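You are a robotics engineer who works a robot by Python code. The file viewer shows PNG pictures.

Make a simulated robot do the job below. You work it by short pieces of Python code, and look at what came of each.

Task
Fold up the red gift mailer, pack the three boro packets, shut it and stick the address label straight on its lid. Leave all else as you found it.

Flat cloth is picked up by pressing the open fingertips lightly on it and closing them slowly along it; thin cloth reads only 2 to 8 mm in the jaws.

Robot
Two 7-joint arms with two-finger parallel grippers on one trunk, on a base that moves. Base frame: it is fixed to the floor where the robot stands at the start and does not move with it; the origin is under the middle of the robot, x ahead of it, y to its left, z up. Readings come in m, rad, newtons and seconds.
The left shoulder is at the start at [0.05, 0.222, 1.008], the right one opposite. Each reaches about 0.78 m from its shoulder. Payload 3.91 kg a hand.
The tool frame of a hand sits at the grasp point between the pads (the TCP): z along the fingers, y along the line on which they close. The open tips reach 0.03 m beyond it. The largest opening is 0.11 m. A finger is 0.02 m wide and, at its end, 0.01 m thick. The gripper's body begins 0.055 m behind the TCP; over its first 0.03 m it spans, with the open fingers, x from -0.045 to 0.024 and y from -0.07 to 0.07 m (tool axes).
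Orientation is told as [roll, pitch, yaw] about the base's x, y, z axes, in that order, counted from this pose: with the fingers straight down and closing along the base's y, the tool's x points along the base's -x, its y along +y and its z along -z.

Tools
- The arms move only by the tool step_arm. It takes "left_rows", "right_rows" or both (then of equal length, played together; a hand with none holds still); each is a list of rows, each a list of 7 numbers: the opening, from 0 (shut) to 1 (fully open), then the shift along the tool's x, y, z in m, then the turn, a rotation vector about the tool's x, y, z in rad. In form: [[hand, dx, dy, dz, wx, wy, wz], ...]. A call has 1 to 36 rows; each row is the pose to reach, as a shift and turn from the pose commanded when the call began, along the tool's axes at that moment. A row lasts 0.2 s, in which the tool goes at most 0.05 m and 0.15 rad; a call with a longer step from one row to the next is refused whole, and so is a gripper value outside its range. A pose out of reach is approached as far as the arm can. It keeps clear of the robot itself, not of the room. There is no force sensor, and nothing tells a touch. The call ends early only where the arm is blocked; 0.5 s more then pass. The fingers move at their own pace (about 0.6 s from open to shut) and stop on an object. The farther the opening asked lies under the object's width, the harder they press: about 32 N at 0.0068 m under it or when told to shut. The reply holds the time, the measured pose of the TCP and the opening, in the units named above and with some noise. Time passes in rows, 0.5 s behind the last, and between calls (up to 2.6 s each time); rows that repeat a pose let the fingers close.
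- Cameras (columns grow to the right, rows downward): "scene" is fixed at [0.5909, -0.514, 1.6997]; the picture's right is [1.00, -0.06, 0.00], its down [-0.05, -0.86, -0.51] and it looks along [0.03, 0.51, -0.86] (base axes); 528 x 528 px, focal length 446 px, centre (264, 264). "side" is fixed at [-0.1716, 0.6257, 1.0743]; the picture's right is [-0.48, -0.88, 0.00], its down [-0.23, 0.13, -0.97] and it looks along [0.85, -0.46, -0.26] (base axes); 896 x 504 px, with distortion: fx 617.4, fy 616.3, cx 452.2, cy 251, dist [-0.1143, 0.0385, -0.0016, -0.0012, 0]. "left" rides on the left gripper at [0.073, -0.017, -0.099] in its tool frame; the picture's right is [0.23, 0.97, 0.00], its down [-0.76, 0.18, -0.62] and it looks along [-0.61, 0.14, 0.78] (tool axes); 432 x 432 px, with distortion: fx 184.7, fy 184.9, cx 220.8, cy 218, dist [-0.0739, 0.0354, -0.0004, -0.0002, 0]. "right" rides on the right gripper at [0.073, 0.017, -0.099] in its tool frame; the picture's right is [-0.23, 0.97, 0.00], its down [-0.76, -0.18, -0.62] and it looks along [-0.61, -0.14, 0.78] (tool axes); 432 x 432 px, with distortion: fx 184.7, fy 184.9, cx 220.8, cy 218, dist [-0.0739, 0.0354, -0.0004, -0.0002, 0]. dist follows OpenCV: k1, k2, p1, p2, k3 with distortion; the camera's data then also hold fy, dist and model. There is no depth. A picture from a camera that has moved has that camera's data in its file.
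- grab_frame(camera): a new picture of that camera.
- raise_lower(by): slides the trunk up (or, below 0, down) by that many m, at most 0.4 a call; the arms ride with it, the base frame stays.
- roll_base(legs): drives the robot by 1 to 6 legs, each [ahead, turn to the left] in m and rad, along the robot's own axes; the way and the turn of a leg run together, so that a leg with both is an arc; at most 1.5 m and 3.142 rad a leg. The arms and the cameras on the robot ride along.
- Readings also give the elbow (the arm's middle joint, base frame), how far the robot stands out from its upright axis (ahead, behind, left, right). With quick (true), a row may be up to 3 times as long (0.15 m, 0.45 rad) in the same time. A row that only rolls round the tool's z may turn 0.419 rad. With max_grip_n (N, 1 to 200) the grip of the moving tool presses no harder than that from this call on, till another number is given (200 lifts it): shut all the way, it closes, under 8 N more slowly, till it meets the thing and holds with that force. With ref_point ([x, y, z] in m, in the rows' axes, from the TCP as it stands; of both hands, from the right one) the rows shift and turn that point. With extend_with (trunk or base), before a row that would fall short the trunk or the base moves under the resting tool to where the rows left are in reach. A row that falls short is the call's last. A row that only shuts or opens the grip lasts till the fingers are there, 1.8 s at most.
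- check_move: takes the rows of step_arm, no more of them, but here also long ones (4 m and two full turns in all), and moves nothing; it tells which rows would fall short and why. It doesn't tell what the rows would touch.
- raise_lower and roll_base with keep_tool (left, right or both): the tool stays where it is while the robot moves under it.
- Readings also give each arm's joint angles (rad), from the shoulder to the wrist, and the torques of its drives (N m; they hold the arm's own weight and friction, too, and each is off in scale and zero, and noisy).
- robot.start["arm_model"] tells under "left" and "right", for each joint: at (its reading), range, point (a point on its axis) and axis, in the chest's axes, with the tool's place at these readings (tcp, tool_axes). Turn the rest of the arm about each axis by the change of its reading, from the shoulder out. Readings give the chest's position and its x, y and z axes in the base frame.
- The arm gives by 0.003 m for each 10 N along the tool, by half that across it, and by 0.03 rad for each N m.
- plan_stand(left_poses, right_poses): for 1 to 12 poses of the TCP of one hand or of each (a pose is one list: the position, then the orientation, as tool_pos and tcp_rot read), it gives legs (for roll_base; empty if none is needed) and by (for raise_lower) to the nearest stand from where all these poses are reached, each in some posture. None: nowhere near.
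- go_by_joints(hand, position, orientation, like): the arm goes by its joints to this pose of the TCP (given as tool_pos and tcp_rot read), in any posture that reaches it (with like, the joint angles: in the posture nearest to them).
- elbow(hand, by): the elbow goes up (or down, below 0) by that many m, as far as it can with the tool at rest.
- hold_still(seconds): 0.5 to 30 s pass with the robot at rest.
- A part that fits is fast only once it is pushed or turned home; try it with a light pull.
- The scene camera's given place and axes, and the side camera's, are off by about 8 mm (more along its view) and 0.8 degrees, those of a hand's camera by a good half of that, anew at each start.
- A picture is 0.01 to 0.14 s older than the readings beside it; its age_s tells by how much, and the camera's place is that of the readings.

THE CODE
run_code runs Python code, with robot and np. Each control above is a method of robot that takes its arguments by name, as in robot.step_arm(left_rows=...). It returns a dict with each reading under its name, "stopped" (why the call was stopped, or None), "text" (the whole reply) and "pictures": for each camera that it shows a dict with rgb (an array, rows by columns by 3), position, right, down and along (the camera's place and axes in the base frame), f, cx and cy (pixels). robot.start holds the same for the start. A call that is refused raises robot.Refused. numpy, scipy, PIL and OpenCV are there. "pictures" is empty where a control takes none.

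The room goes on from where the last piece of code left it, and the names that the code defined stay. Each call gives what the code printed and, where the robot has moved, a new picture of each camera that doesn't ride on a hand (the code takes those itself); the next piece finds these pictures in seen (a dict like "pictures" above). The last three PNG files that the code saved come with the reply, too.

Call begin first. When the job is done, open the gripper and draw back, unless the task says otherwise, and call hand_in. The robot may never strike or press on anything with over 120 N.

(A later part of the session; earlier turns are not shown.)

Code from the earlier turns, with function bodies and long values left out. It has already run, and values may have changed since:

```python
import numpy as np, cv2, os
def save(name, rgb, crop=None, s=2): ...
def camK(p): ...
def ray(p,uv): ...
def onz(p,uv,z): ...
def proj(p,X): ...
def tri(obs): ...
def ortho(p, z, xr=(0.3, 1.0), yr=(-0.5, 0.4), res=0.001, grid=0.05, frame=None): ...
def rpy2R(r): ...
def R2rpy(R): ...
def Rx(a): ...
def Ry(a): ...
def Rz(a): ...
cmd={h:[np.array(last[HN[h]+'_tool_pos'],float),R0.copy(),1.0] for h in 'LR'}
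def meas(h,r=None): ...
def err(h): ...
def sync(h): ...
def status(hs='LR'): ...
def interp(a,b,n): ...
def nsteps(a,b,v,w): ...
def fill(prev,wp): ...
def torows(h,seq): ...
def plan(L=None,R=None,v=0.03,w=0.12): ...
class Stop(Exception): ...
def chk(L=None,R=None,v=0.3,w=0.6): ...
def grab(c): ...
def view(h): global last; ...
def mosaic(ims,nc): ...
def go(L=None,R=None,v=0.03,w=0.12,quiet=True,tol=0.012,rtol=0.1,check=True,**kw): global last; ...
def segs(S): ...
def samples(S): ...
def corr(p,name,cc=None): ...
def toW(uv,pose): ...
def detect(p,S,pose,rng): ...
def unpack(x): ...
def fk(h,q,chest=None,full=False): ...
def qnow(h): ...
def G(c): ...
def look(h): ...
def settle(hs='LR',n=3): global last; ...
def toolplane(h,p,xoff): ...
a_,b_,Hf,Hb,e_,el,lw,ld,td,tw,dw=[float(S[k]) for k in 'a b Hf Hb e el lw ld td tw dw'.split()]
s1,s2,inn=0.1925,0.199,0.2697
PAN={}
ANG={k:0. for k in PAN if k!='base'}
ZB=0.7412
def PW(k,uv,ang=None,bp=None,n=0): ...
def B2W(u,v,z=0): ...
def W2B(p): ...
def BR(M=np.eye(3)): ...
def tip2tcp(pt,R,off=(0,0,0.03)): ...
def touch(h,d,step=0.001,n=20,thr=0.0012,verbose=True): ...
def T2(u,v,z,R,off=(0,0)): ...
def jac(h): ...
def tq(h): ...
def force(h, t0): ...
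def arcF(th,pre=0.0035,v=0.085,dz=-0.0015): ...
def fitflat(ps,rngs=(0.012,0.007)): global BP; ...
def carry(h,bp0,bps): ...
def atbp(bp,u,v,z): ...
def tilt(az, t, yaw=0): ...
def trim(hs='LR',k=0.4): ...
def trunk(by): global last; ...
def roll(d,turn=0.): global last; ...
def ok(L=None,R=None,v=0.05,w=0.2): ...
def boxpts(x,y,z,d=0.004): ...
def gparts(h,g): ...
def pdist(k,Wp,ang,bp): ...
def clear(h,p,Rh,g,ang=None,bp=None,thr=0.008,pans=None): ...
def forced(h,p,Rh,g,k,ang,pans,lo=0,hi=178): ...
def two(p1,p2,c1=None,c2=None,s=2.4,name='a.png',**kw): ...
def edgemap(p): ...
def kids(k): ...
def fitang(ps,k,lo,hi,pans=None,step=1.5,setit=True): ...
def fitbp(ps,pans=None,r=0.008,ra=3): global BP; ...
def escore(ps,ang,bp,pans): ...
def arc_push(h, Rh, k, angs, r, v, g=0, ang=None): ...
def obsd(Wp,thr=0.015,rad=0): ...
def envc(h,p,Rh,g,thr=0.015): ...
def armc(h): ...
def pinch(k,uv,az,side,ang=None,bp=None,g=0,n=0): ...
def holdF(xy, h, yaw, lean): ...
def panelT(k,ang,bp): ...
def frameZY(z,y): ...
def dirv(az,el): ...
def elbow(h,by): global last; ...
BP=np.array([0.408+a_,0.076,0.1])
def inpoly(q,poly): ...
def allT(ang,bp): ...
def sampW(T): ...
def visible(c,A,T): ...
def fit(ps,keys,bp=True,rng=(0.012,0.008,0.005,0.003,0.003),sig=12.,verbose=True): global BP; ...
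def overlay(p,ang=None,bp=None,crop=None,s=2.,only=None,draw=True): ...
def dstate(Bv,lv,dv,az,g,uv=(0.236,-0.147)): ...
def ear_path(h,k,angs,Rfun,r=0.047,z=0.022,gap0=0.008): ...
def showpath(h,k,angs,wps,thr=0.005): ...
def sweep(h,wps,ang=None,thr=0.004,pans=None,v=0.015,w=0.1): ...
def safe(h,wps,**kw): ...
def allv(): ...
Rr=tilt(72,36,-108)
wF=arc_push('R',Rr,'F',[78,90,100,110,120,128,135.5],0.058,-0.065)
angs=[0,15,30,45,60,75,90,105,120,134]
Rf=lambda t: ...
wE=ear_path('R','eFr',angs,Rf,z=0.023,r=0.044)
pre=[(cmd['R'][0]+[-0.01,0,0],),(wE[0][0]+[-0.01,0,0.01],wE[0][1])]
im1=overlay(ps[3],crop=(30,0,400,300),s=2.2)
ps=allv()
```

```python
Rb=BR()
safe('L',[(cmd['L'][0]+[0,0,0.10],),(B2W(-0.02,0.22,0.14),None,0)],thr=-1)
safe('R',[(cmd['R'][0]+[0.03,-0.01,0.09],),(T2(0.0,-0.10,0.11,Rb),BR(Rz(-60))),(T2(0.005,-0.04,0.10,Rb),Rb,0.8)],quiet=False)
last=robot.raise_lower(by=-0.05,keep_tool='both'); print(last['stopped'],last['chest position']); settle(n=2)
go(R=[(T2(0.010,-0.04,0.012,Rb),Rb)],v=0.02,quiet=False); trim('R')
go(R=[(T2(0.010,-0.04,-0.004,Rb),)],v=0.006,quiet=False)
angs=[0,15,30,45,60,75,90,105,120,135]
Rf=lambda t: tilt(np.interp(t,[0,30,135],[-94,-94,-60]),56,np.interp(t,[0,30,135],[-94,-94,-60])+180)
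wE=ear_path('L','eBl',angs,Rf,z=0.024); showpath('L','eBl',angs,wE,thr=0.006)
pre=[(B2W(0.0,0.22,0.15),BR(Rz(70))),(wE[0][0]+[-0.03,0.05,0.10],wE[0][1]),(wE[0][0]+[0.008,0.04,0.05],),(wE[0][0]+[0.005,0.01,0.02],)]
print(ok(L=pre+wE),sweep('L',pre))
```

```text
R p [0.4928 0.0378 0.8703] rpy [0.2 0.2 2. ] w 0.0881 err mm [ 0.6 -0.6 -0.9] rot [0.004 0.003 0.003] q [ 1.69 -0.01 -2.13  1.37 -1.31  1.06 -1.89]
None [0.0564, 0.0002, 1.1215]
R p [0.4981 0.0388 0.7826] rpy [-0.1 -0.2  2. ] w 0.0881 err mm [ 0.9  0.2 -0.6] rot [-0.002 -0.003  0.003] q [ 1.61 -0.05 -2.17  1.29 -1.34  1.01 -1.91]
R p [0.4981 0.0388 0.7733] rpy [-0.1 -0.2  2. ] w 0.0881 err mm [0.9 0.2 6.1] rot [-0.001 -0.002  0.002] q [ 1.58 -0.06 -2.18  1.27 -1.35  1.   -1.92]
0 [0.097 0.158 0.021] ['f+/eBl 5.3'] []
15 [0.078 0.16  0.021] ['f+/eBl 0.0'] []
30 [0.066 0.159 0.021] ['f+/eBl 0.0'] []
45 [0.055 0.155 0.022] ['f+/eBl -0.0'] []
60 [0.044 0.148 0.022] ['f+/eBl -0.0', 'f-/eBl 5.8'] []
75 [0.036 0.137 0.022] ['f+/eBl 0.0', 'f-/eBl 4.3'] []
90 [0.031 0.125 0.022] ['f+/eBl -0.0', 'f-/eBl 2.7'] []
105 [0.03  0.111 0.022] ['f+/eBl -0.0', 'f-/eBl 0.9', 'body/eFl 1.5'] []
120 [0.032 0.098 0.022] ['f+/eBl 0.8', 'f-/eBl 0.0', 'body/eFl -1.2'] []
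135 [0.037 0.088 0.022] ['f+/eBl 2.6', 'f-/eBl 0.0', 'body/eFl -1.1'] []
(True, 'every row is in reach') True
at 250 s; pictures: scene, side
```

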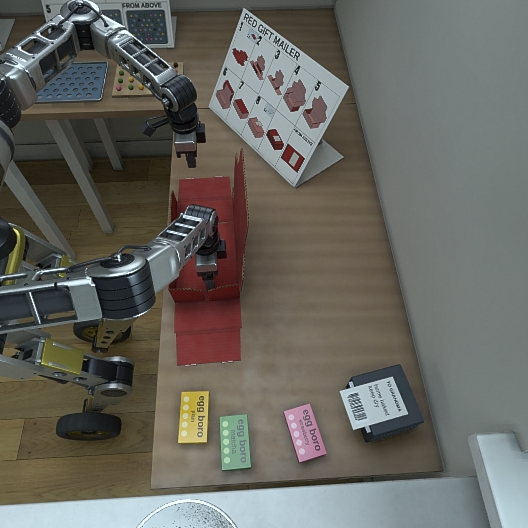

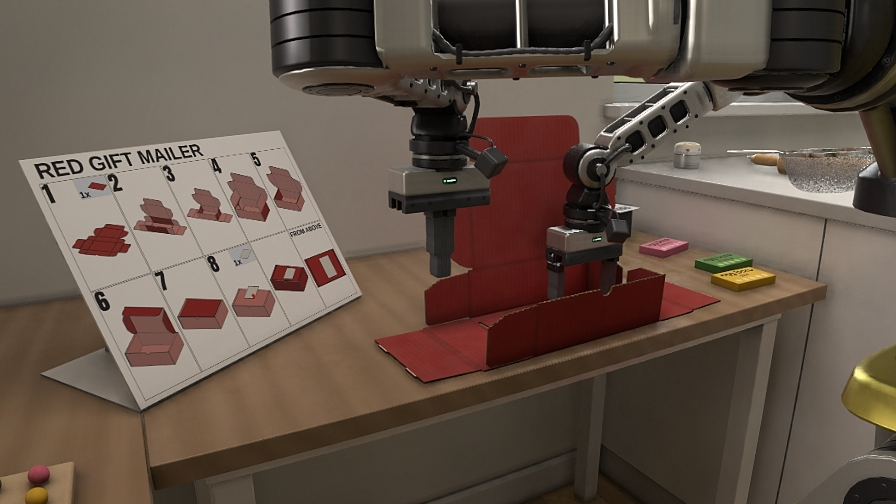

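```python
Rf=lambda t: tilt(np.interp(t,[0,30,135],[-94,-94,-74]),np.interp(t,[0,70,135],[56,56,47]),np.interp(t,[0,30,135],[-94,-94,-74])+180)
wE=ear_path('L','eBl',angs,Rf,z=0.024); showpath('L','eBl',angs[5:],wE[5:],thr=0.006)
go(L=pre[:2],quiet=False); print(armc('L'))
go(L=pre[2:],quiet=False); print(armc('L')); trim('L')
go(L=wE,v=0.008,quiet=False); print(armc('L'))
ANG['eBl']=132; ps=allv(); fit(ps,['F','B','lid','eBl']); im1=overlay(ps[2],crop=(30,0,400,300),s=2.2)
go(L=wE[-2:-5:-1]+[(wE[6][0]+[0,0.04,0.02],)],v=0.012); print(armc('L'))
ANG.update(eBl=87,B=88); ps=allv(); fit(ps,['F','B','lid','eBl'])
save('a.png',mosaic([im1,overlay(ps[2],crop=(30,0,400,300),s=2.2)],2),None,1)
```

```text
75 [0.036 0.137 0.022] ['f+/eBl 0.0', 'f-/eBl 3.3'] []
90 [0.031 0.124 0.022] ['f+/eBl -0.0', 'f-/eBl 1.3'] []
105 [0.029 0.111 0.022] ['f+/eBl 0.8', 'f-/eBl -0.0'] []
120 [0.03  0.1   0.022] ['f+/eBl 2.9', 'f-/eBl -0.0'] []
135 [0.034 0.089 0.021] ['f+/eBl 4.8', 'f-/eBl 0.0', 'body/dl 3.0'] []
L p [0.549  0.3152 0.8789] rpy [-0.1 56.3 87.9] w 0.0003 err mm [0.3 0.9 0.1] rot [-0.005 -0.     0.003] q [ 1.18  0.98 -1.39  1.01 -0.68  1.45 -1.78]
('elbow', array([0.275, 0.457, 1.056]), [])
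L p [0.5858 0.2741 0.7992] rpy [-0.1 56.3 87.9] w 0.0003 err mm [ 2.1 -0.2  0.4] rot [-0.005 -0.     0.003] q [ 1.09  0.66 -1.39  0.6  -0.71  1.46 -1.94]
('elbow', array([0.326, 0.389, 1.012]), [])
L p [0.5108 0.1887 0.7836] rpy [ -0.2  47.1 107.8] w 0.0003 err mm [ 0.3 -0.8  0.5] rot [-0.001 -0.002  0.002] q [ 1.12  1.03 -1.66  1.64 -1.    0.55 -1.2 ]
('elbow', array([0.256, 0.467, 1.045]), [])
BP [0.4857 0.0786 1.6417] {'F': 87.7, 'B': 91.0, 'lid': -4.6, 'eBl': 134.8} n 970 med 0.44
('elbow', array([0.23, 0.48, 1.04]), [])
BP [0.4858 0.0784 1.5997] {'F': 88.4, 'B': 88.3, 'lid': -4.8, 'eBl': 89.2} n 1061 med 0.42
at 264 s; pictures: scene, side, a.png
```

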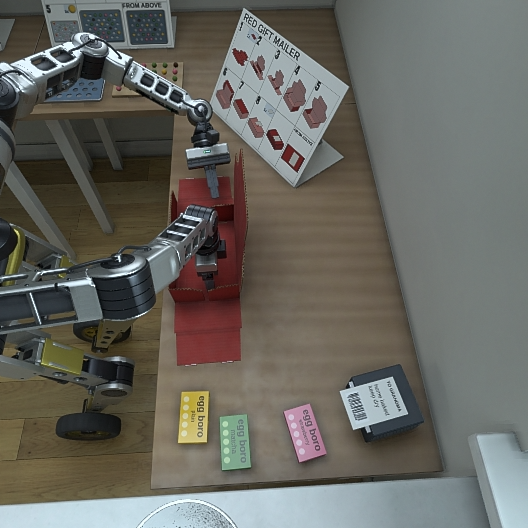

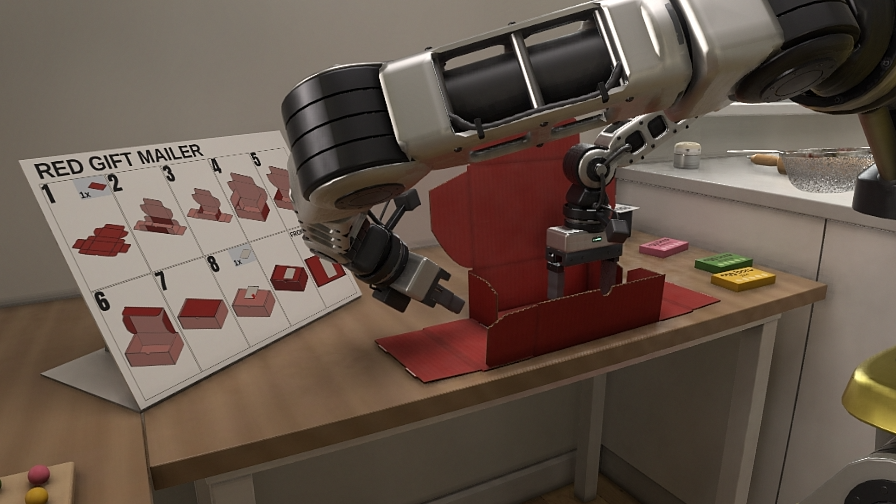

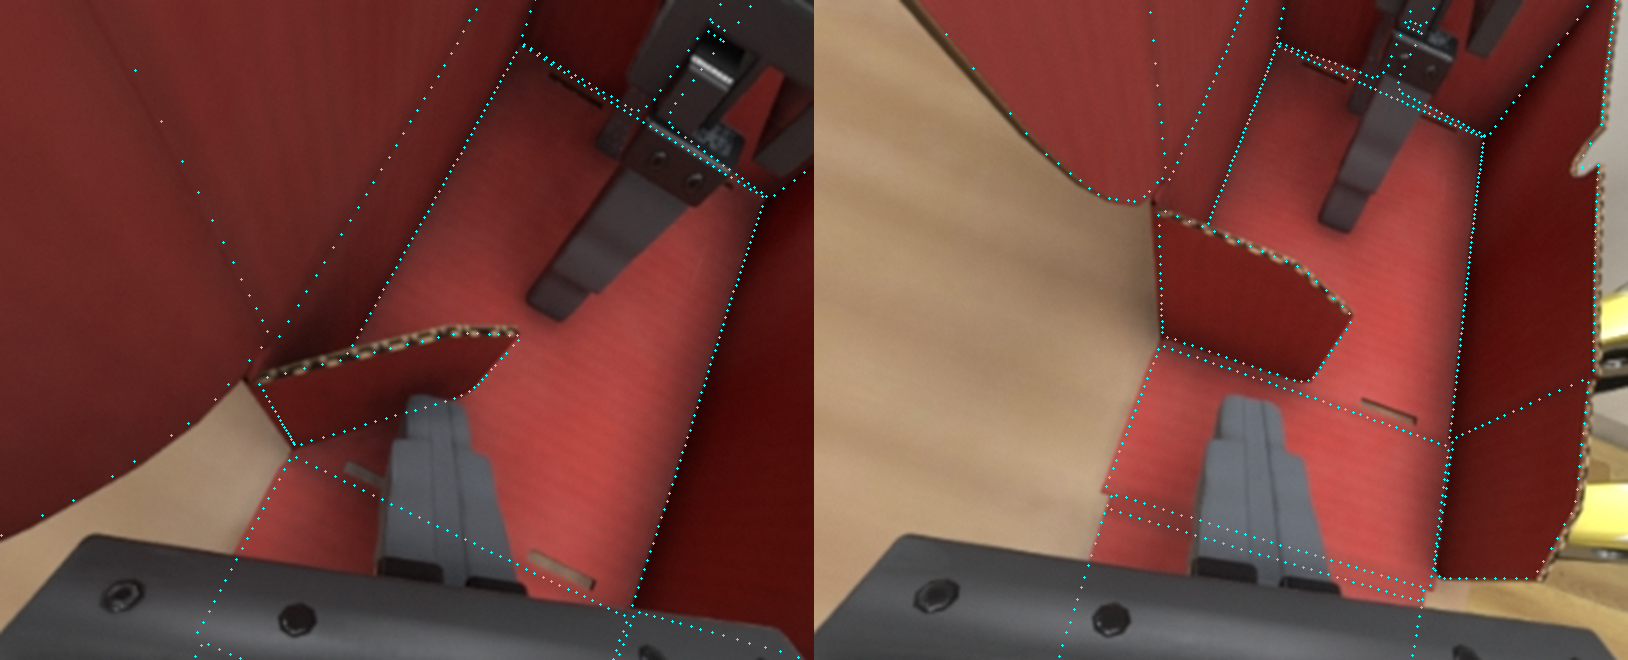

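```python
angs=[0,15,30,45,60,75,90,105,120,133]
Rf=lambda t: tilt(np.interp(t,[0,30,135],[-85,-85,-100]),47,np.interp(t,[0,30,135],[-85,-85,-100])+180)
wE=ear_path('L','eFl',angs,Rf,z=0.023,r=0.044); showpath('L','eFl',angs[::3],wE[::3],thr=0.006)
pre=[(cmd['L'][0]+[-0.01,0.05,0.01],),(wE[0][0]+[-0.012,0.055,0.02],wE[0][1]),(wE[0][0]+[-0.01,0,0.005],)]
safe('L',pre,quiet=False); trim('L'); print(armc('L'))
go(L=wE,v=0.008,quiet=False); print(armc('L'))
ANG['eFl']=132; ps=allv(); fit(ps,['F','B','lid','eFl'])
go(L=wE[-2:-5:-1]+[(wE[6][0]+[0,0.05,0.03],)],v=0.012); print(armc('L'))
ANG.update(eFl=87,F=88); ps=allv(); fit(ps,['F','B','lid','eBl','eFl'])
save('a.png',overlay(ps[2],crop=(30,0,400,300),s=2.2),None,1)
```

```text
0 [-0.097  0.156  0.019] ['f-/eFl 5.2'] []
45 [-0.057  0.154  0.02 ] ['f-/eFl 0.0'] []
90 [-0.034  0.124  0.021] ['f+/eFl 0.6', 'f-/eFl 0.0'] []
133 [-0.035  0.093  0.021] ['f+/eFl 0.0', 'f-/eFl 5.5'] []
L p [0.3715 0.2515 0.7868] rpy [-0.3 46.9 96.4] w 0.0003 err mm [-0.2 -1.6  1.1] rot [ 0.003 -0.003  0.001] q [ 0.86  1.43 -1.54  1.95 -0.9   0.66 -1.58]
('elbow', array([0.154, 0.514, 1.078]), [])
L p [0.4518 0.1937 0.7819] rpy [-0.1 47.  81.8] w 0.0003 err mm [ 0.8  1.6 -0.6] rot [ 0.    -0.001  0.   ] q [ 1.03  1.04 -1.54  1.62 -0.95  0.93 -1.57]
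('elbow', array([0.248, 0.47 , 1.035]), [])
BP [0.4882 0.0797 0.8259] {'F': 91.2, 'B': 88.9, 'lid': -5.5, 'eFl': 137.5} n 932 med 0.41
('elbow', array([0.204, 0.497, 1.062]), [])
BP [0.4881 0.0794 0.921 ] {'F': 86.9, 'B': 88.9, 'lid': -5.6, 'eBl': 87.9, 'eFl': 90.3} n 969 med 0.41
at 273 s; pictures: scene, side, a.png
```

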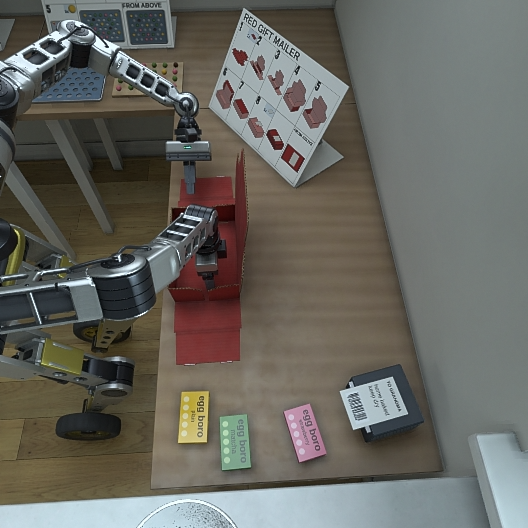

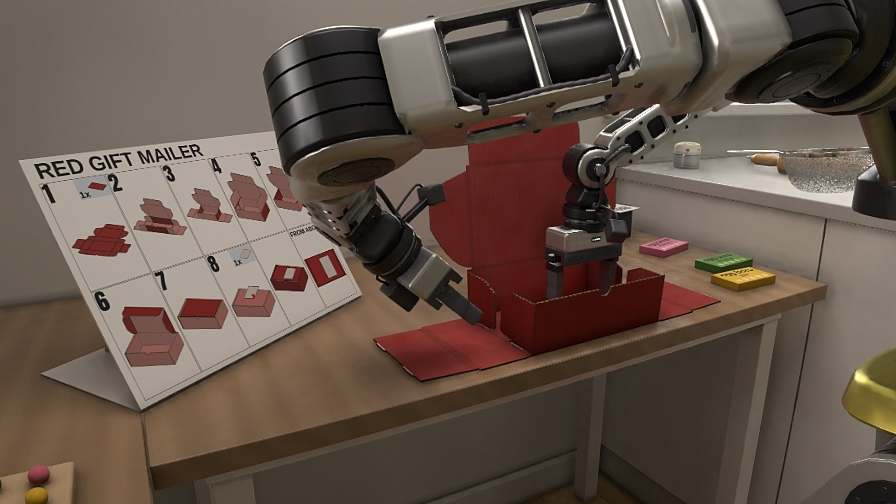

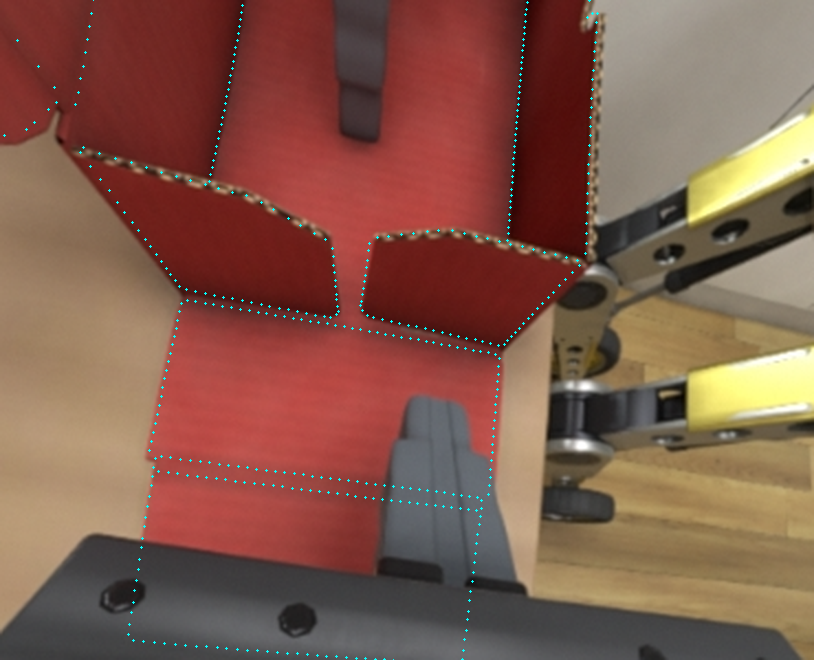

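```python
ANG.update(F=88,B=88.5,lid=-5.5)
go(L=[(B2W(-0.01,0.27,0.13),)])
safe('R',[(cmd['R'][0]+[-0.005,0,0.10],)],thr=-1)
wP=pinch('F',(-a_-0.048,-0.045),22,1,g=0.3); print(np.degrees(R2rpy(wP[1])),wP[1][:,0],wP[1][:,2])
if wP[1][1,0]<0: wP=pinch('F',(-a_-0.048,-0.045),22,-1,g=0.3); print(np.degrees(R2rpy(wP[1])),wP[1][:,0],wP[1][:,2])
pre=[(B2W(-0.05,-0.06,0.14),BR(Rz(-45)),0.3),(wP[0]-wP[1][:,2]*0.075,wP[1],0.3)]
print(ok(R=pre+[wP]),sweep('R',pre+[wP]))
Rs=tilt(-90,62,0)
print(ok(L=[(B2W(0,0.29,0.13),tilt(-90,30,40),1.0),(B2W(0,0.31,0.11),Rs,1.0),(B2W(0,0.30,0.076),),(B2W(0,0.235,0.076),)]))
```

```text
[  2.1569  21.9859 -88.2712] [-0.028   0.9269  0.3744] [ 0.0263  0.3751 -0.9266]
(True, 'every row is in reach') True
(False, 'left hand would fall short: row 10, 11, 12, 13 (row 10: joint 7 at its end (1 is at the shoulder); short by 0.007 m and 0.227 rad; another posture of the arm reaches the ')
at 275 s; pictures: scene, side
```

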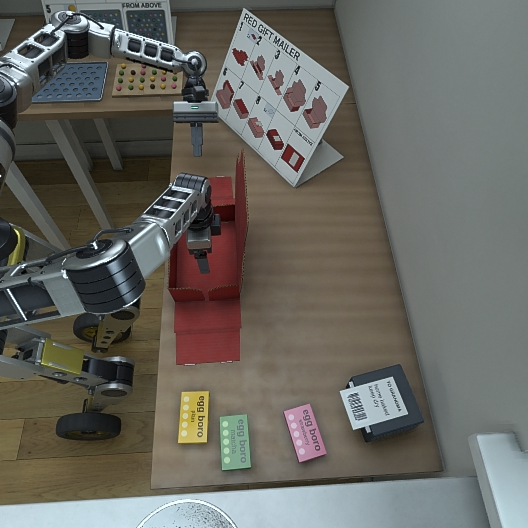

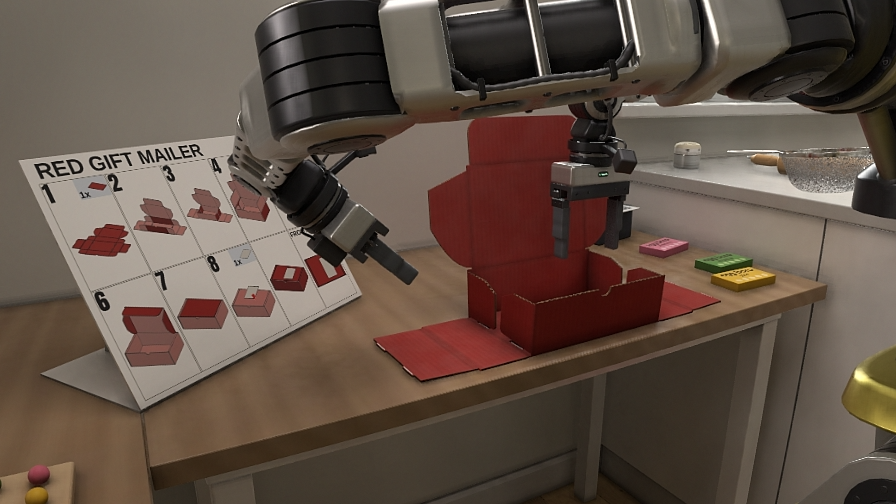

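```python
go(R=pre,quiet=False); trim('R'); go(R=[wP],v=0.012); go(R=[(None,None,0.0),(None,None,0.0)],quiet=False)
gripR=(cmd['R'][0].copy(),cmd['R'][1].copy()); bpG=BP.copy()
Rs=tilt(-90,62,180); uW=-0.025
pl_=[(B2W(uW,0.30,0.13),tilt(-90,50,130),1.0),(B2W(uW,0.32,0.11),Rs,1.0),(B2W(uW,0.30,0.076),),(B2W(uW,0.235,0.076),)]
print(ok(L=pl_)); print([envc('L',*fill([None,Rs,1.0],w_),thr=0.03) for w_ in pl_[1:]])
ps=allv(); fit(ps,['F','B','lid'])
save('a.png',overlay(ps[1],crop=(360,120,760,390),s=2.2),None,1)
```

```text
R p [0.4098 0.0045 0.859 ] rpy [  2.4  22.1 -88.2] w 0.0333 err mm [ 1.3 -0.5  0.3] rot [ 0.001 -0.004 -0.   ] q [ 1.92  0.31 -2.25  2.02 -1.54  0.54  0.01]
R p [0.4114 0.0327 0.7886] rpy [  2.3  21.8 -88.1] w 0.0025 err mm [ 0.9 -0.4 -0.6] rot [-0.003 -0.002  0.002] q [ 1.66  0.21 -2.23  1.84 -1.78  0.55  0.12]
(True, 'every row is in reach')
[[], [], []]
BP [0.4877 0.0796 0.9377] {'F': 89.7, 'B': 88.2, 'lid': -5.3} n 1080 med 0.42
at 282 s; pictures: scene, side, a.png
```

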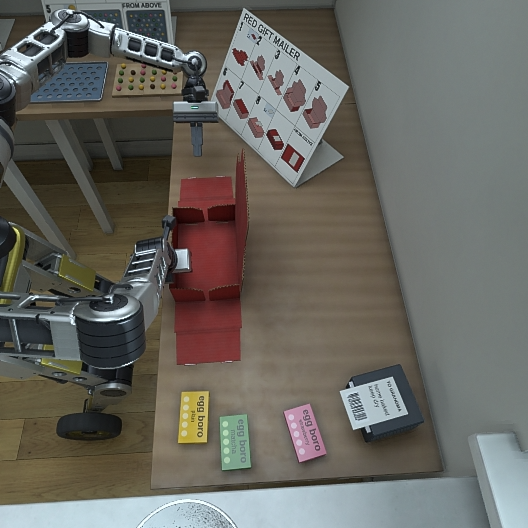

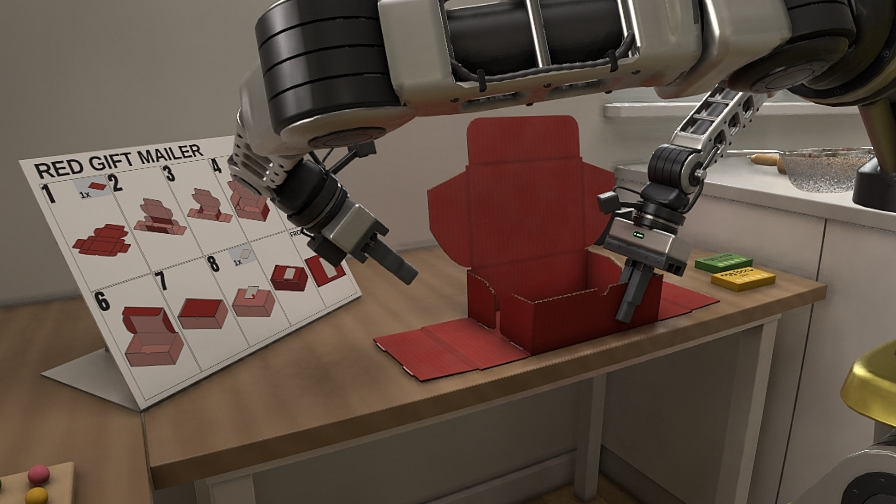

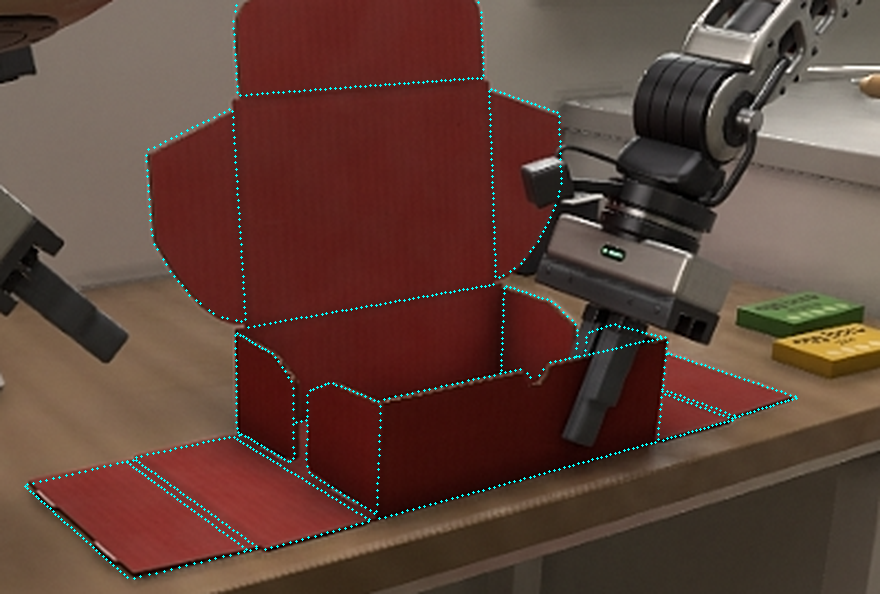

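```python
def baseT(ang,bp):
    T=np.eye(4);T[:3,:3]=Rz(bp[2]);T[:3,3]=[bp[0],bp[1],ZB]
    if ang.get('h',0) or ang.get('pitch',0):
        U=np.eye(4);U[:3,:3]=Ry(ang.get('pitch',0));c=np.array([-a_,0,0]);U[:3,3]=c-U[:3,:3]@c+[0,0,ang.get('h',0)];T=T@U
    r=ang.get('roll',0)
    if r:
        U=np.eye(4);U[:3,:3]=Rx(r);c=np.array([0,-np.sign(r)*b_,0]);U[:3,3]=c-U[:3,:3]@c;T=T@U
    return T
def panelT(k,ang,bp):
    if k=='base': return baseT(ang,bp)
    par,pt,dr,_=PAN[k]
    Rr=cv2.Rodrigues(np.array([dr[1],-dr[0],0.])*np.radians(ang[k]))[0]
    pt=np.array([pt[0],pt[1],0]);T=np.eye(4);T[:3,:3]=Rr;T[:3,3]=pt-Rr@pt
    return panelT(par,ang,bp)@T
ANG['roll']=0
def held(grip,bp0,bp,**a):
    D=baseT(a,bp)@np.linalg.inv(baseT({},bp0)); return (D[:3,:3]@grip[0]+D[:3,3],D[:3,:3]@grip[1])
go(R=[held(gripR,bpG,bpG,roll=r) for r in (3,6,9)],v=0.006,w=0.03,quiet=False)
ANG.update(roll=9,Sr=9)
go(L=pl_[:2],quiet=False); trim('L'); print(armc('L'))
go(L=[(B2W(uW,0.295,0.077),)],v=0.015,quiet=False)
ps=allv(); fit(ps,['roll','Sr','Sl','Il','B','lid']); print(PW('Il',[(uW,inn)]),clear('L',B2W(uW,0.232,0.077),Rs,1.0))
two(ps[1],ps[2],(340,150,740,400),(30,0,400,290),s=2.1)
```

```text
R p [0.4105 0.0242 0.7996] rpy [  2.1  30.4 -88.1] w 0.0025 err mm [-0.2 -0.5 -0.5] rot [-0.01   0.002  0.003] q [ 1.63  0.34 -2.23  1.9  -1.83  0.42  0.08]
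L p [0.4588 0.4008 0.8496] rpy [  62.2   -0.2 -179. ] w 0.1102 err mm [ 0.8  1.9 -1.6] rot [-0.004  0.004  0.001] q [ 1.04  1.23 -1.51  1.05 -0.44  1.51 -0.5 ]
('elbow', array([0.208, 0.496, 1.067]), [])
L p [0.4572 0.3749 0.8192] rpy [  62.    -0.1 -179.1] w 0.1102 err mm [-0.6  0.7  1. ] rot [ 0.002 -0.001 -0.001] q [ 1.03  1.2  -1.59  1.09 -0.4   1.41 -0.54]
BP [0.4876 0.0785 0.8833] {'roll': 8.5, 'Sr': 8.1, 'Sl': 0.9, 'Il': -0.4, 'B': 88.6, 'lid': -5.7} n 1035 med 0.36
[[0.4585 0.3433 0.8005]] ['f-/table 6.7']
at 289 s; pictures: scene, side, a.png
```

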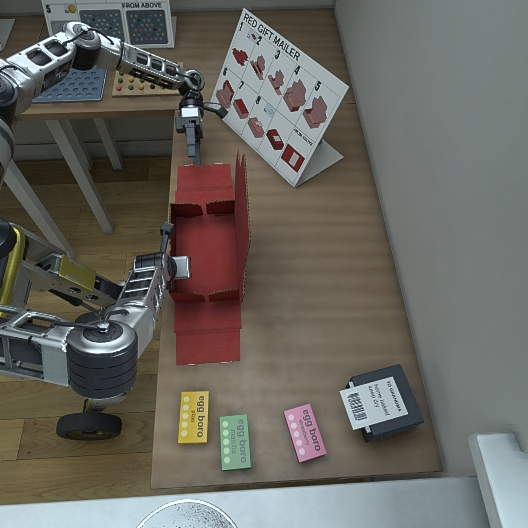

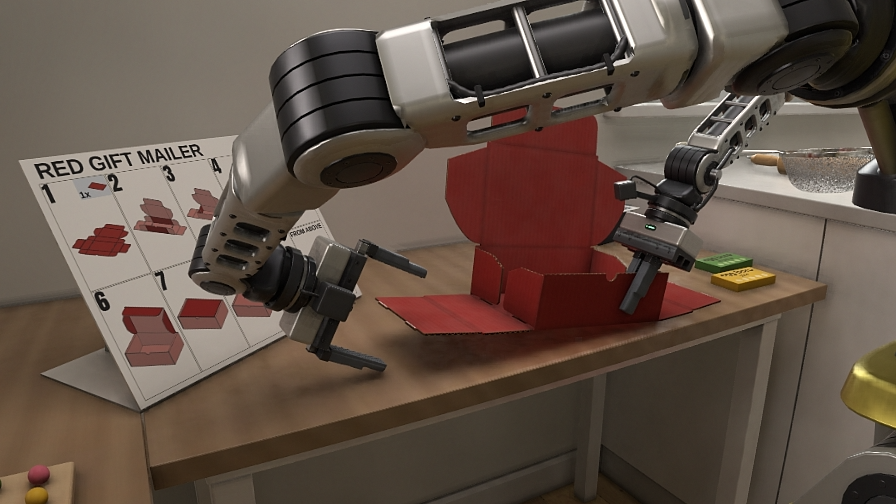

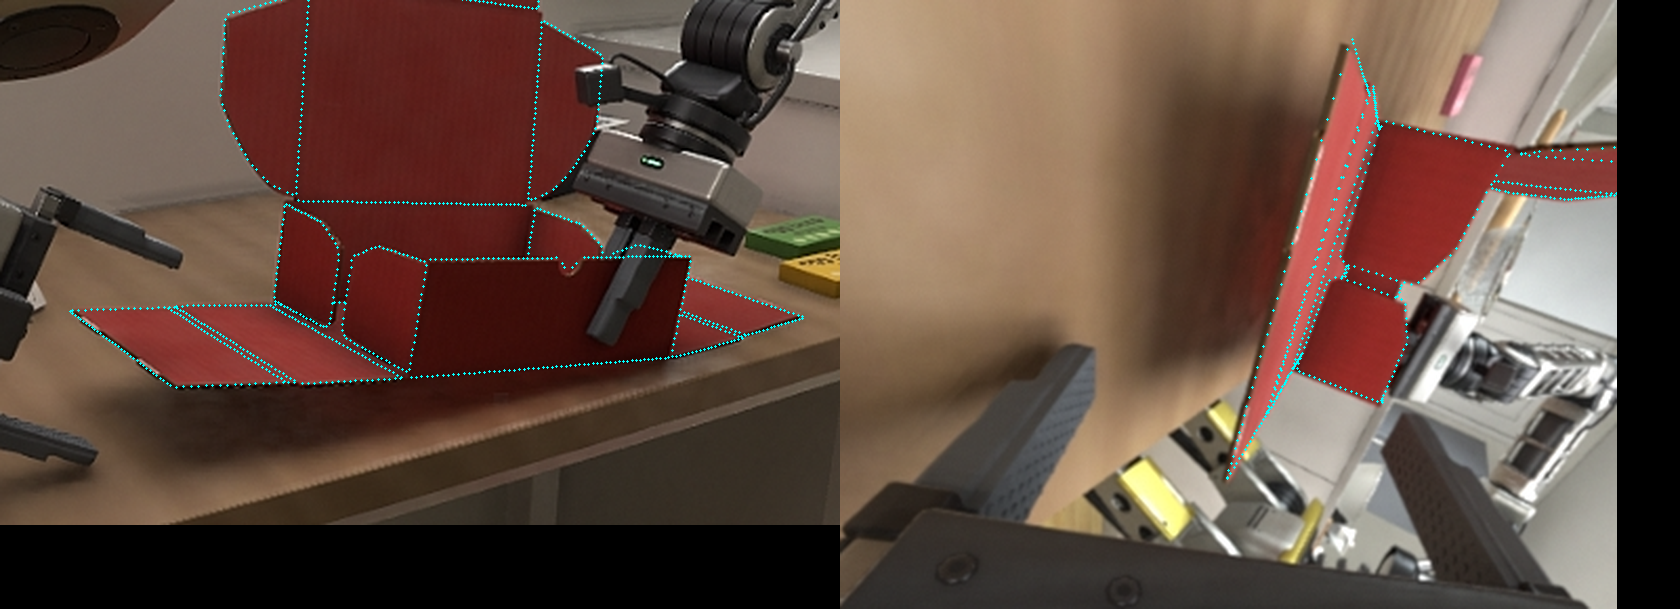

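```python
def side_pose(s,A,t,w,u,yaw=180):
    Rh=tilt(-90*s,t,yaw); tr=np.radians(t)
    c=np.array(A)-0.03*np.array([-np.sin(tr),-np.cos(tr)])-w/2*np.array([np.cos(tr),-np.sin(tr)])
    return (B2W(u,s*(b_+c[0]),c[1]),Rh,w/0.11)
go(L=[side_pose(1,(0.110,0.015),62,0.11,uW)],v=0.012)
wq=held(gripR,bpG,bpG); go(R=[held(gripR,bpG,bpG,roll=r) for r in (6,3)]+[(wq[0]-[0,0,0.001],wq[1])],v=0.006,w=0.03,quiet=False)
ANG.update(roll=0,Sr=0,Sl=10,Ml=3,Il=3)
P1=[((0.108,0.035),62),((0.100,0.058),62),((0.085,0.08),62),((0.065,0.098),62),((0.04,0.111),62),((0.015,0.118),60),((-0.01,0.119),56),((-0.025,0.115),52)]
w1=[side_pose(1,A,t,0.11,uW) for A,t in P1]
print([clear('L',*w_,pans=['lid','dl','B','F','eBl','eFl','T'],thr=0.01) for w_ in w1])
go(L=w1[:4],v=0.008,quiet=False); ANG.update(Sl=47,Ml=12,Il=12); ps=allv(); fit(ps,['roll','Sl','Ml','Il','F','B','lid']); im1=overlay(ps[1],crop=(340,130,740,390),s=2.1)
go(L=w1[4:],v=0.008,quiet=False); ANG.update(Sl=88,Ml=17,Il=17); ps=allv(); fit(ps,['roll','Sl','Ml','Il','F','B','lid']); print(armc('L'))
save('a.png',mosaic([im1,overlay(ps[1],crop=(340,130,740,390),s=2.1)],2),None,1)
save('b.png',overlay(ps[2],crop=(30,0,400,330),s=2.2),None,1)
```

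```text
R p [0.4113 0.0328 0.7877] rpy [  2.5  21.8 -88.2] w 0.0025 err mm [ 0.8 -0.3 -0.5] rot [-0.003 -0.006 -0.001] q [ 1.65  0.22 -2.22  1.85 -1.79  0.56  0.13]
[[], [], [], [], [], [], [], []]
L p [0.4597 0.2631 0.9027] rpy [  62.    -0.2 -179.1] w 0.1102 err mm [-0.1  0.5  0.9] rot [0.    0.004 0.   ] q [ 1.16  1.31 -1.51  1.64 -0.53  1.1  -0.14]
BP [0.4875 0.0789 0.8183] {'roll': 0.0, 'Sl': 48.9, 'Ml': 10.6, 'Il': 10.6, 'F': 90.1, 'B': 88.3, 'lid': -5.7} n 1063 med 0.4
L p [0.4614 0.1625 0.9199] rpy [  51.8    0.2 -179.1] w 0.1101 err mm [0.1 0.8 1.9] rot [ 0.004 -0.003  0.   ] q [ 1.39  1.17 -1.64  1.9  -0.87  0.86  0.35]
BP [0.488  0.0798 0.5536] {'roll': -0.0, 'Sl': 89.6, 'Ml': 18.3, 'Il': 17.6, 'F': 90.1, 'B': 88.9, 'lid': -6.0} n 1020 med 0.46
('elbow', array([0.238, 0.49 , 1.096]), [])
at 299 s; pictures: scene, side, a.png, b.png
```

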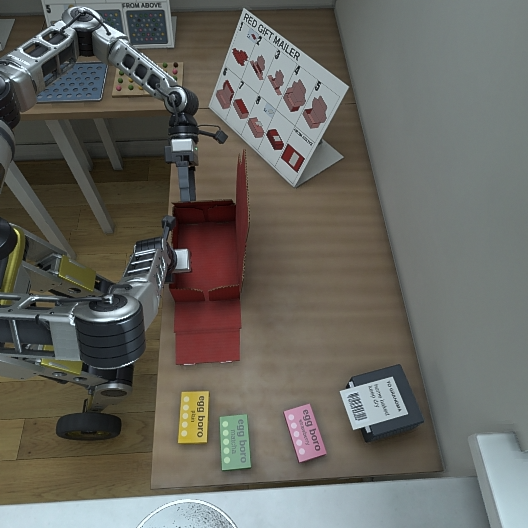

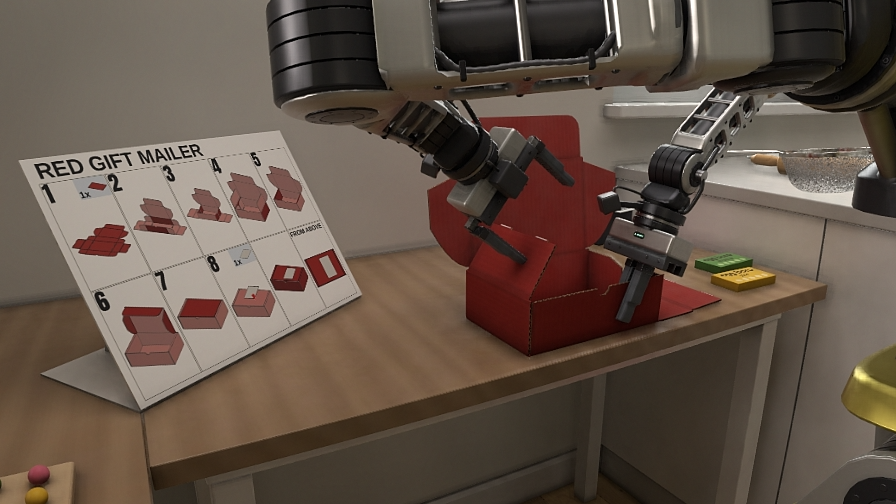

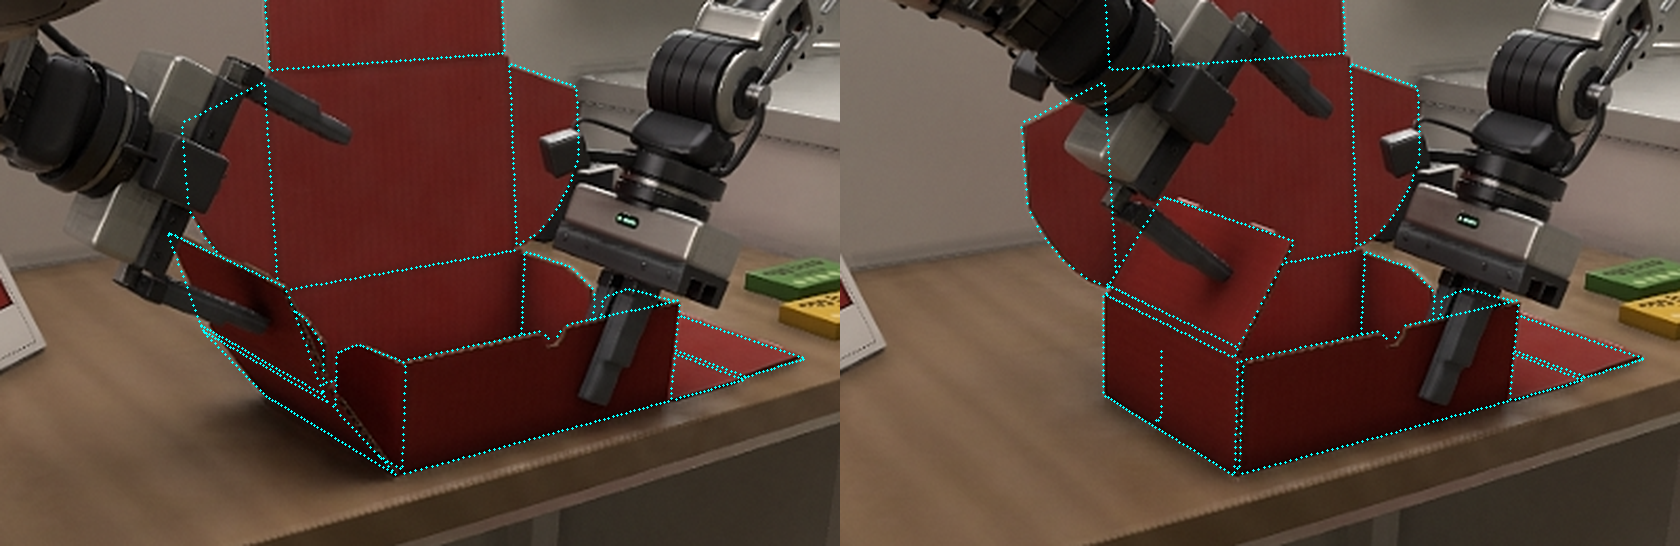

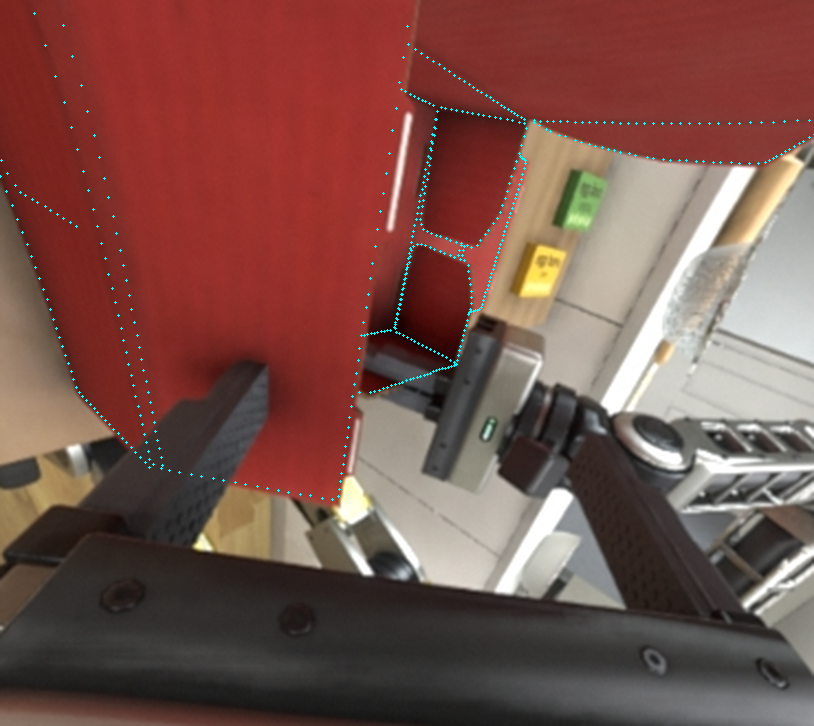

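```python
def Bpt(phi,r=0.05,S=90):
    p=np.array([np.cos(np.radians(S)),np.sin(np.radians(S))])*(s1-b_)
    d=lambda a: np.array([np.cos(np.radians(a)),np.sin(np.radians(a))])
    return p+d(S+phi/2)*(s2-s1)+d(S+phi)*r+d(S+phi-90)*0.00125
def two_pose(s,phi,u,zA=0.054,r=0.05,gap=0.0005,shift=(0,0)):
    Bq=Bpt(phi,r); A=np.array([0.00125+gap,min(zA,Bq[1])]); d=A-Bq
    t=np.degrees(np.arctan2(-d[1],d[0])); w=np.linalg.norm(d)
    return side_pose(s,A+shift,t,w,u),(round(t,1),round(w,4))
go(L=w1[-2:2:-1]+[side_pose(1,(0.10,0.08),62,0.11,uW),side_pose(1,(0.15,0.07),62,0.11,uW)],v=0.015)
ANG.update(Sl=53,Ml=2,Il=2); ps=allv(); fit(ps,['Sl','Ml','Il','F','B','lid'])
app=[two_pose(1,32,uW,shift=sh)[0] for sh in ((0.15,-0.005),(0.12,-0.02),(0.10,-0.02),(0.07,-0.012),(0.04,-0.003),(0.015,0),(0,0))]
print(sweep('L',app[:2]),[clear('L',*w_,pans=['lid','dl','B','F'],thr=0.01) for w_ in app])
phis=[32,45,60,75,90,105,120,135,150,160,170,176]
wr=[two_pose(1,f,uW) for f in phis]
for f,(w_,tw_) in zip(phis,wr): print(f,tw_,clear('L',*w_,dict(ANG,Sl=90,Ml=f/2,Il=f/2),thr=0.006))
print(ok(L=app+[w_ for w_,_ in wr]))
```

```text
BP [0.4881 0.0794 0.5158] {'Sl': 58.6, 'Ml': 6.2, 'Il': -3.2, 'F': 90.1, 'B': 88.8, 'lid': -6.1} n 971 med 0.4
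True [[], [], [], [], [], [], []]
32 (np.float64(67.2), np.float64(0.0748)) ['f+/Il -0.0', 'f-/eFl 4.2', 'f-/Sl 0.5']
45 (np.float64(58.0), np.float64(0.073)) ['f+/Il -0.0', 'f-/eFl 4.2', 'f-/Sl 0.5']
60 (np.float64(47.1), np.float64(0.0701)) ['f+/Il -0.0', 'f-/eFl 4.2', 'f-/Sl 0.5']
75 (np.float64(36.0), np.float64(0.0663)) ['f+/Il -0.0', 'f-/eFl 4.2', 'f-/Sl 0.5']
90 (np.float64(24.4), np.float64(0.0619)) ['f+/Il -0.0', 'f-/eFl 4.2', 'f-/Sl 0.5']
105 (np.float64(12.1), np.float64(0.0568)) ['f+/Il -0.0', 'f-/eFl 4.2', 'f-/Sl 0.5', 'f-/Ml 4.6']
120 (np.float64(-0.0), np.float64(0.0513)) ['f+/Il -0.0', 'f-/eFl 4.2', 'f-/Sl 0.5', 'f-/Ml 0.7']
135 (np.float64(-0.0), np.float64(0.044)) ['f+/Il 0.0', 'f-/eFl 4.2', 'f-/Sl 0.5', 'f-/Ml 0.5']
150 (np.float64(-0.0), np.float64(0.0341)) ['f+/Il 0.0', 'f-/eFl 4.2', 'f-/Sl 0.5', 'f-/Ml 0.7']
160 (np.float64(-0.0), np.float64(0.0264)) ['f+/Il 0.0', 'f-/eFl 4.2', 'f-/Sl 0.5', 'f-/Ml 0.7', 'cam/lid 5.9', 'cam/dl 5.9']
170 (np.float64(-0.0), np.float64(0.0181)) ['f+/Il 0.0', 'f-/eFl 4.2', 'f-/Sl 0.5', 'f-/Ml 0.5', 'cam/lid 5.6', 'cam/dl 5.6']
176 (np.float64(-0.0), np.float64(0.013)) ['f+/Ml 3.5', 'f+/Il 0.0', 'f-/eFl 4.2', 'f-/Sl 0.5', 'f-/Ml 0.7', 'cam/lid 5.4', 'cam/dl 5.4']
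(True, 'every row is in reach')
at 302 s; pictures: scene, side
```

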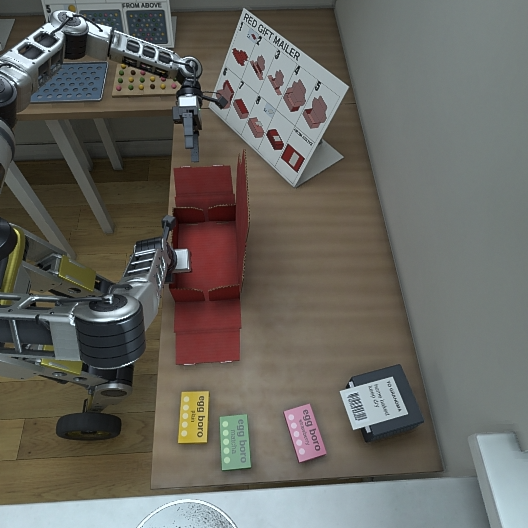

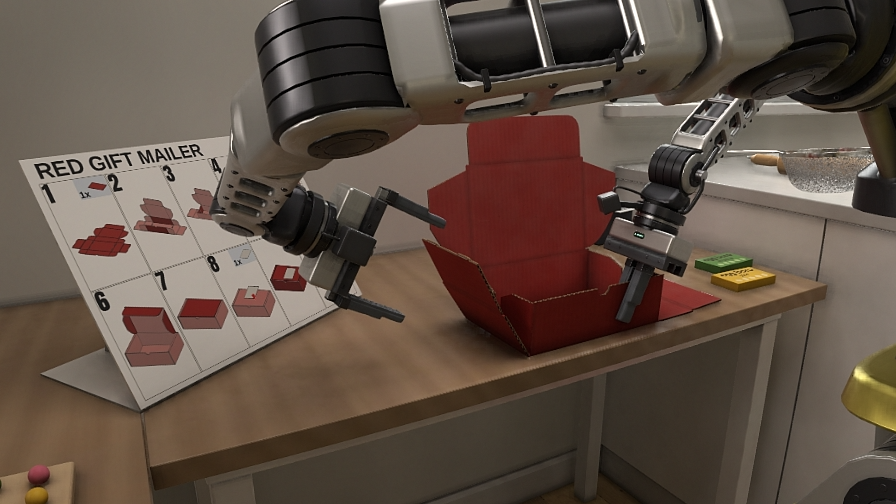

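```python
def roll_rows(s,f0,f1,u,df=3.5,r=0.05):
    out=[]; wq=cmd['L' if s>0 else 'R'][2]*0.11
    for f in np.linspace(f0,f1,int(np.ceil((f1-f0)/df))+1)[1:]:
        Bq=Bpt(f,r); A=np.array([0.00175,min(0.054,Bq[1])]); d=A-Bq
        t=np.degrees(np.arctan2(-d[1],d[0])); w=np.linalg.norm(d)
        if abs(w-wq)>=0.0034: wq=w
        out.append(side_pose(s,A,t,wq,u))
    return out
def rows(h,wps,**kw):
    # each waypoint is one row, the opening is not interpolated
    return go(**{h:wps},v=0.05,w=0.15,**kw)
go(L=[(None,None,app[0][2]),(None,None,app[0][2])])
go(L=app[:2],v=0.015,quiet=False); trim('L')
go(L=app[2:],v=0.008,quiet=False)
ANG.update(Sl=90,Ml=16,Il=16); ps=allv(); fit(ps,['Sl','Ml','Il','F','B','lid']); im1=overlay(ps[1],crop=(380,130,740,390),s=2.2)
rows('L',roll_rows(1,32,88,uW),quiet=False); print(armc('L'))
ANG.update(Sl=90,Ml=44,Il=44); ps=allv(); fit(ps,['Sl','Ml','Il','F','B','lid'])
save('a.png',mosaic([im1,overlay(ps[1],crop=(380,130,740,390),s=2.2)],2),None,1)
save('b.png',overlay(ps[2],crop=(30,0,400,330),s=2.2),None,1)
```

```text
L p [0.4598 0.333  0.8219] rpy [  67.3   -0.2 -179.5] w 0.0749 err mm [-1.1  0.1  0.6] rot [-0.001  0.004 -0.   ] q [ 1.02  1.18 -1.6   1.19 -0.32  1.35 -0.53]
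L p [0.463  0.2128 0.8419] rpy [  67.3   -0.2 -179.6] w 0.0748 err mm [ 1.1 -0.1  0.6] rot [-0.001  0.004 -0.001] q [ 1.05  1.15 -1.58  1.57 -0.41  0.98 -0.32]
BP [0.4884 0.0797 0.5182] {'Sl': 89.2, 'Ml': 12.9, 'Il': 20.5, 'F': 90.0, 'B': 89.9, 'lid': -7.6} n 871 med 0.44
L p [0.4622 0.1861 0.8362] rpy [  25.9    0.5 -179.6] w 0.0624 err mm [-0.3  1.   0.4] rot [ 0.001 -0.008 -0.001] q [ 1.54  1.02 -1.93  1.89 -1.36  0.88  0.72]
('elbow', array([0.277, 0.465, 1.11 ]), [])
BP [0.4882 0.0805 0.5349] {'Sl': 89.6, 'Ml': 66.7, 'Il': 17.9, 'F': 89.7, 'B': 91.3, 'lid': -9.7} n 911 med 0.51
at 312 s; pictures: scene, side, a.png, b.png
```

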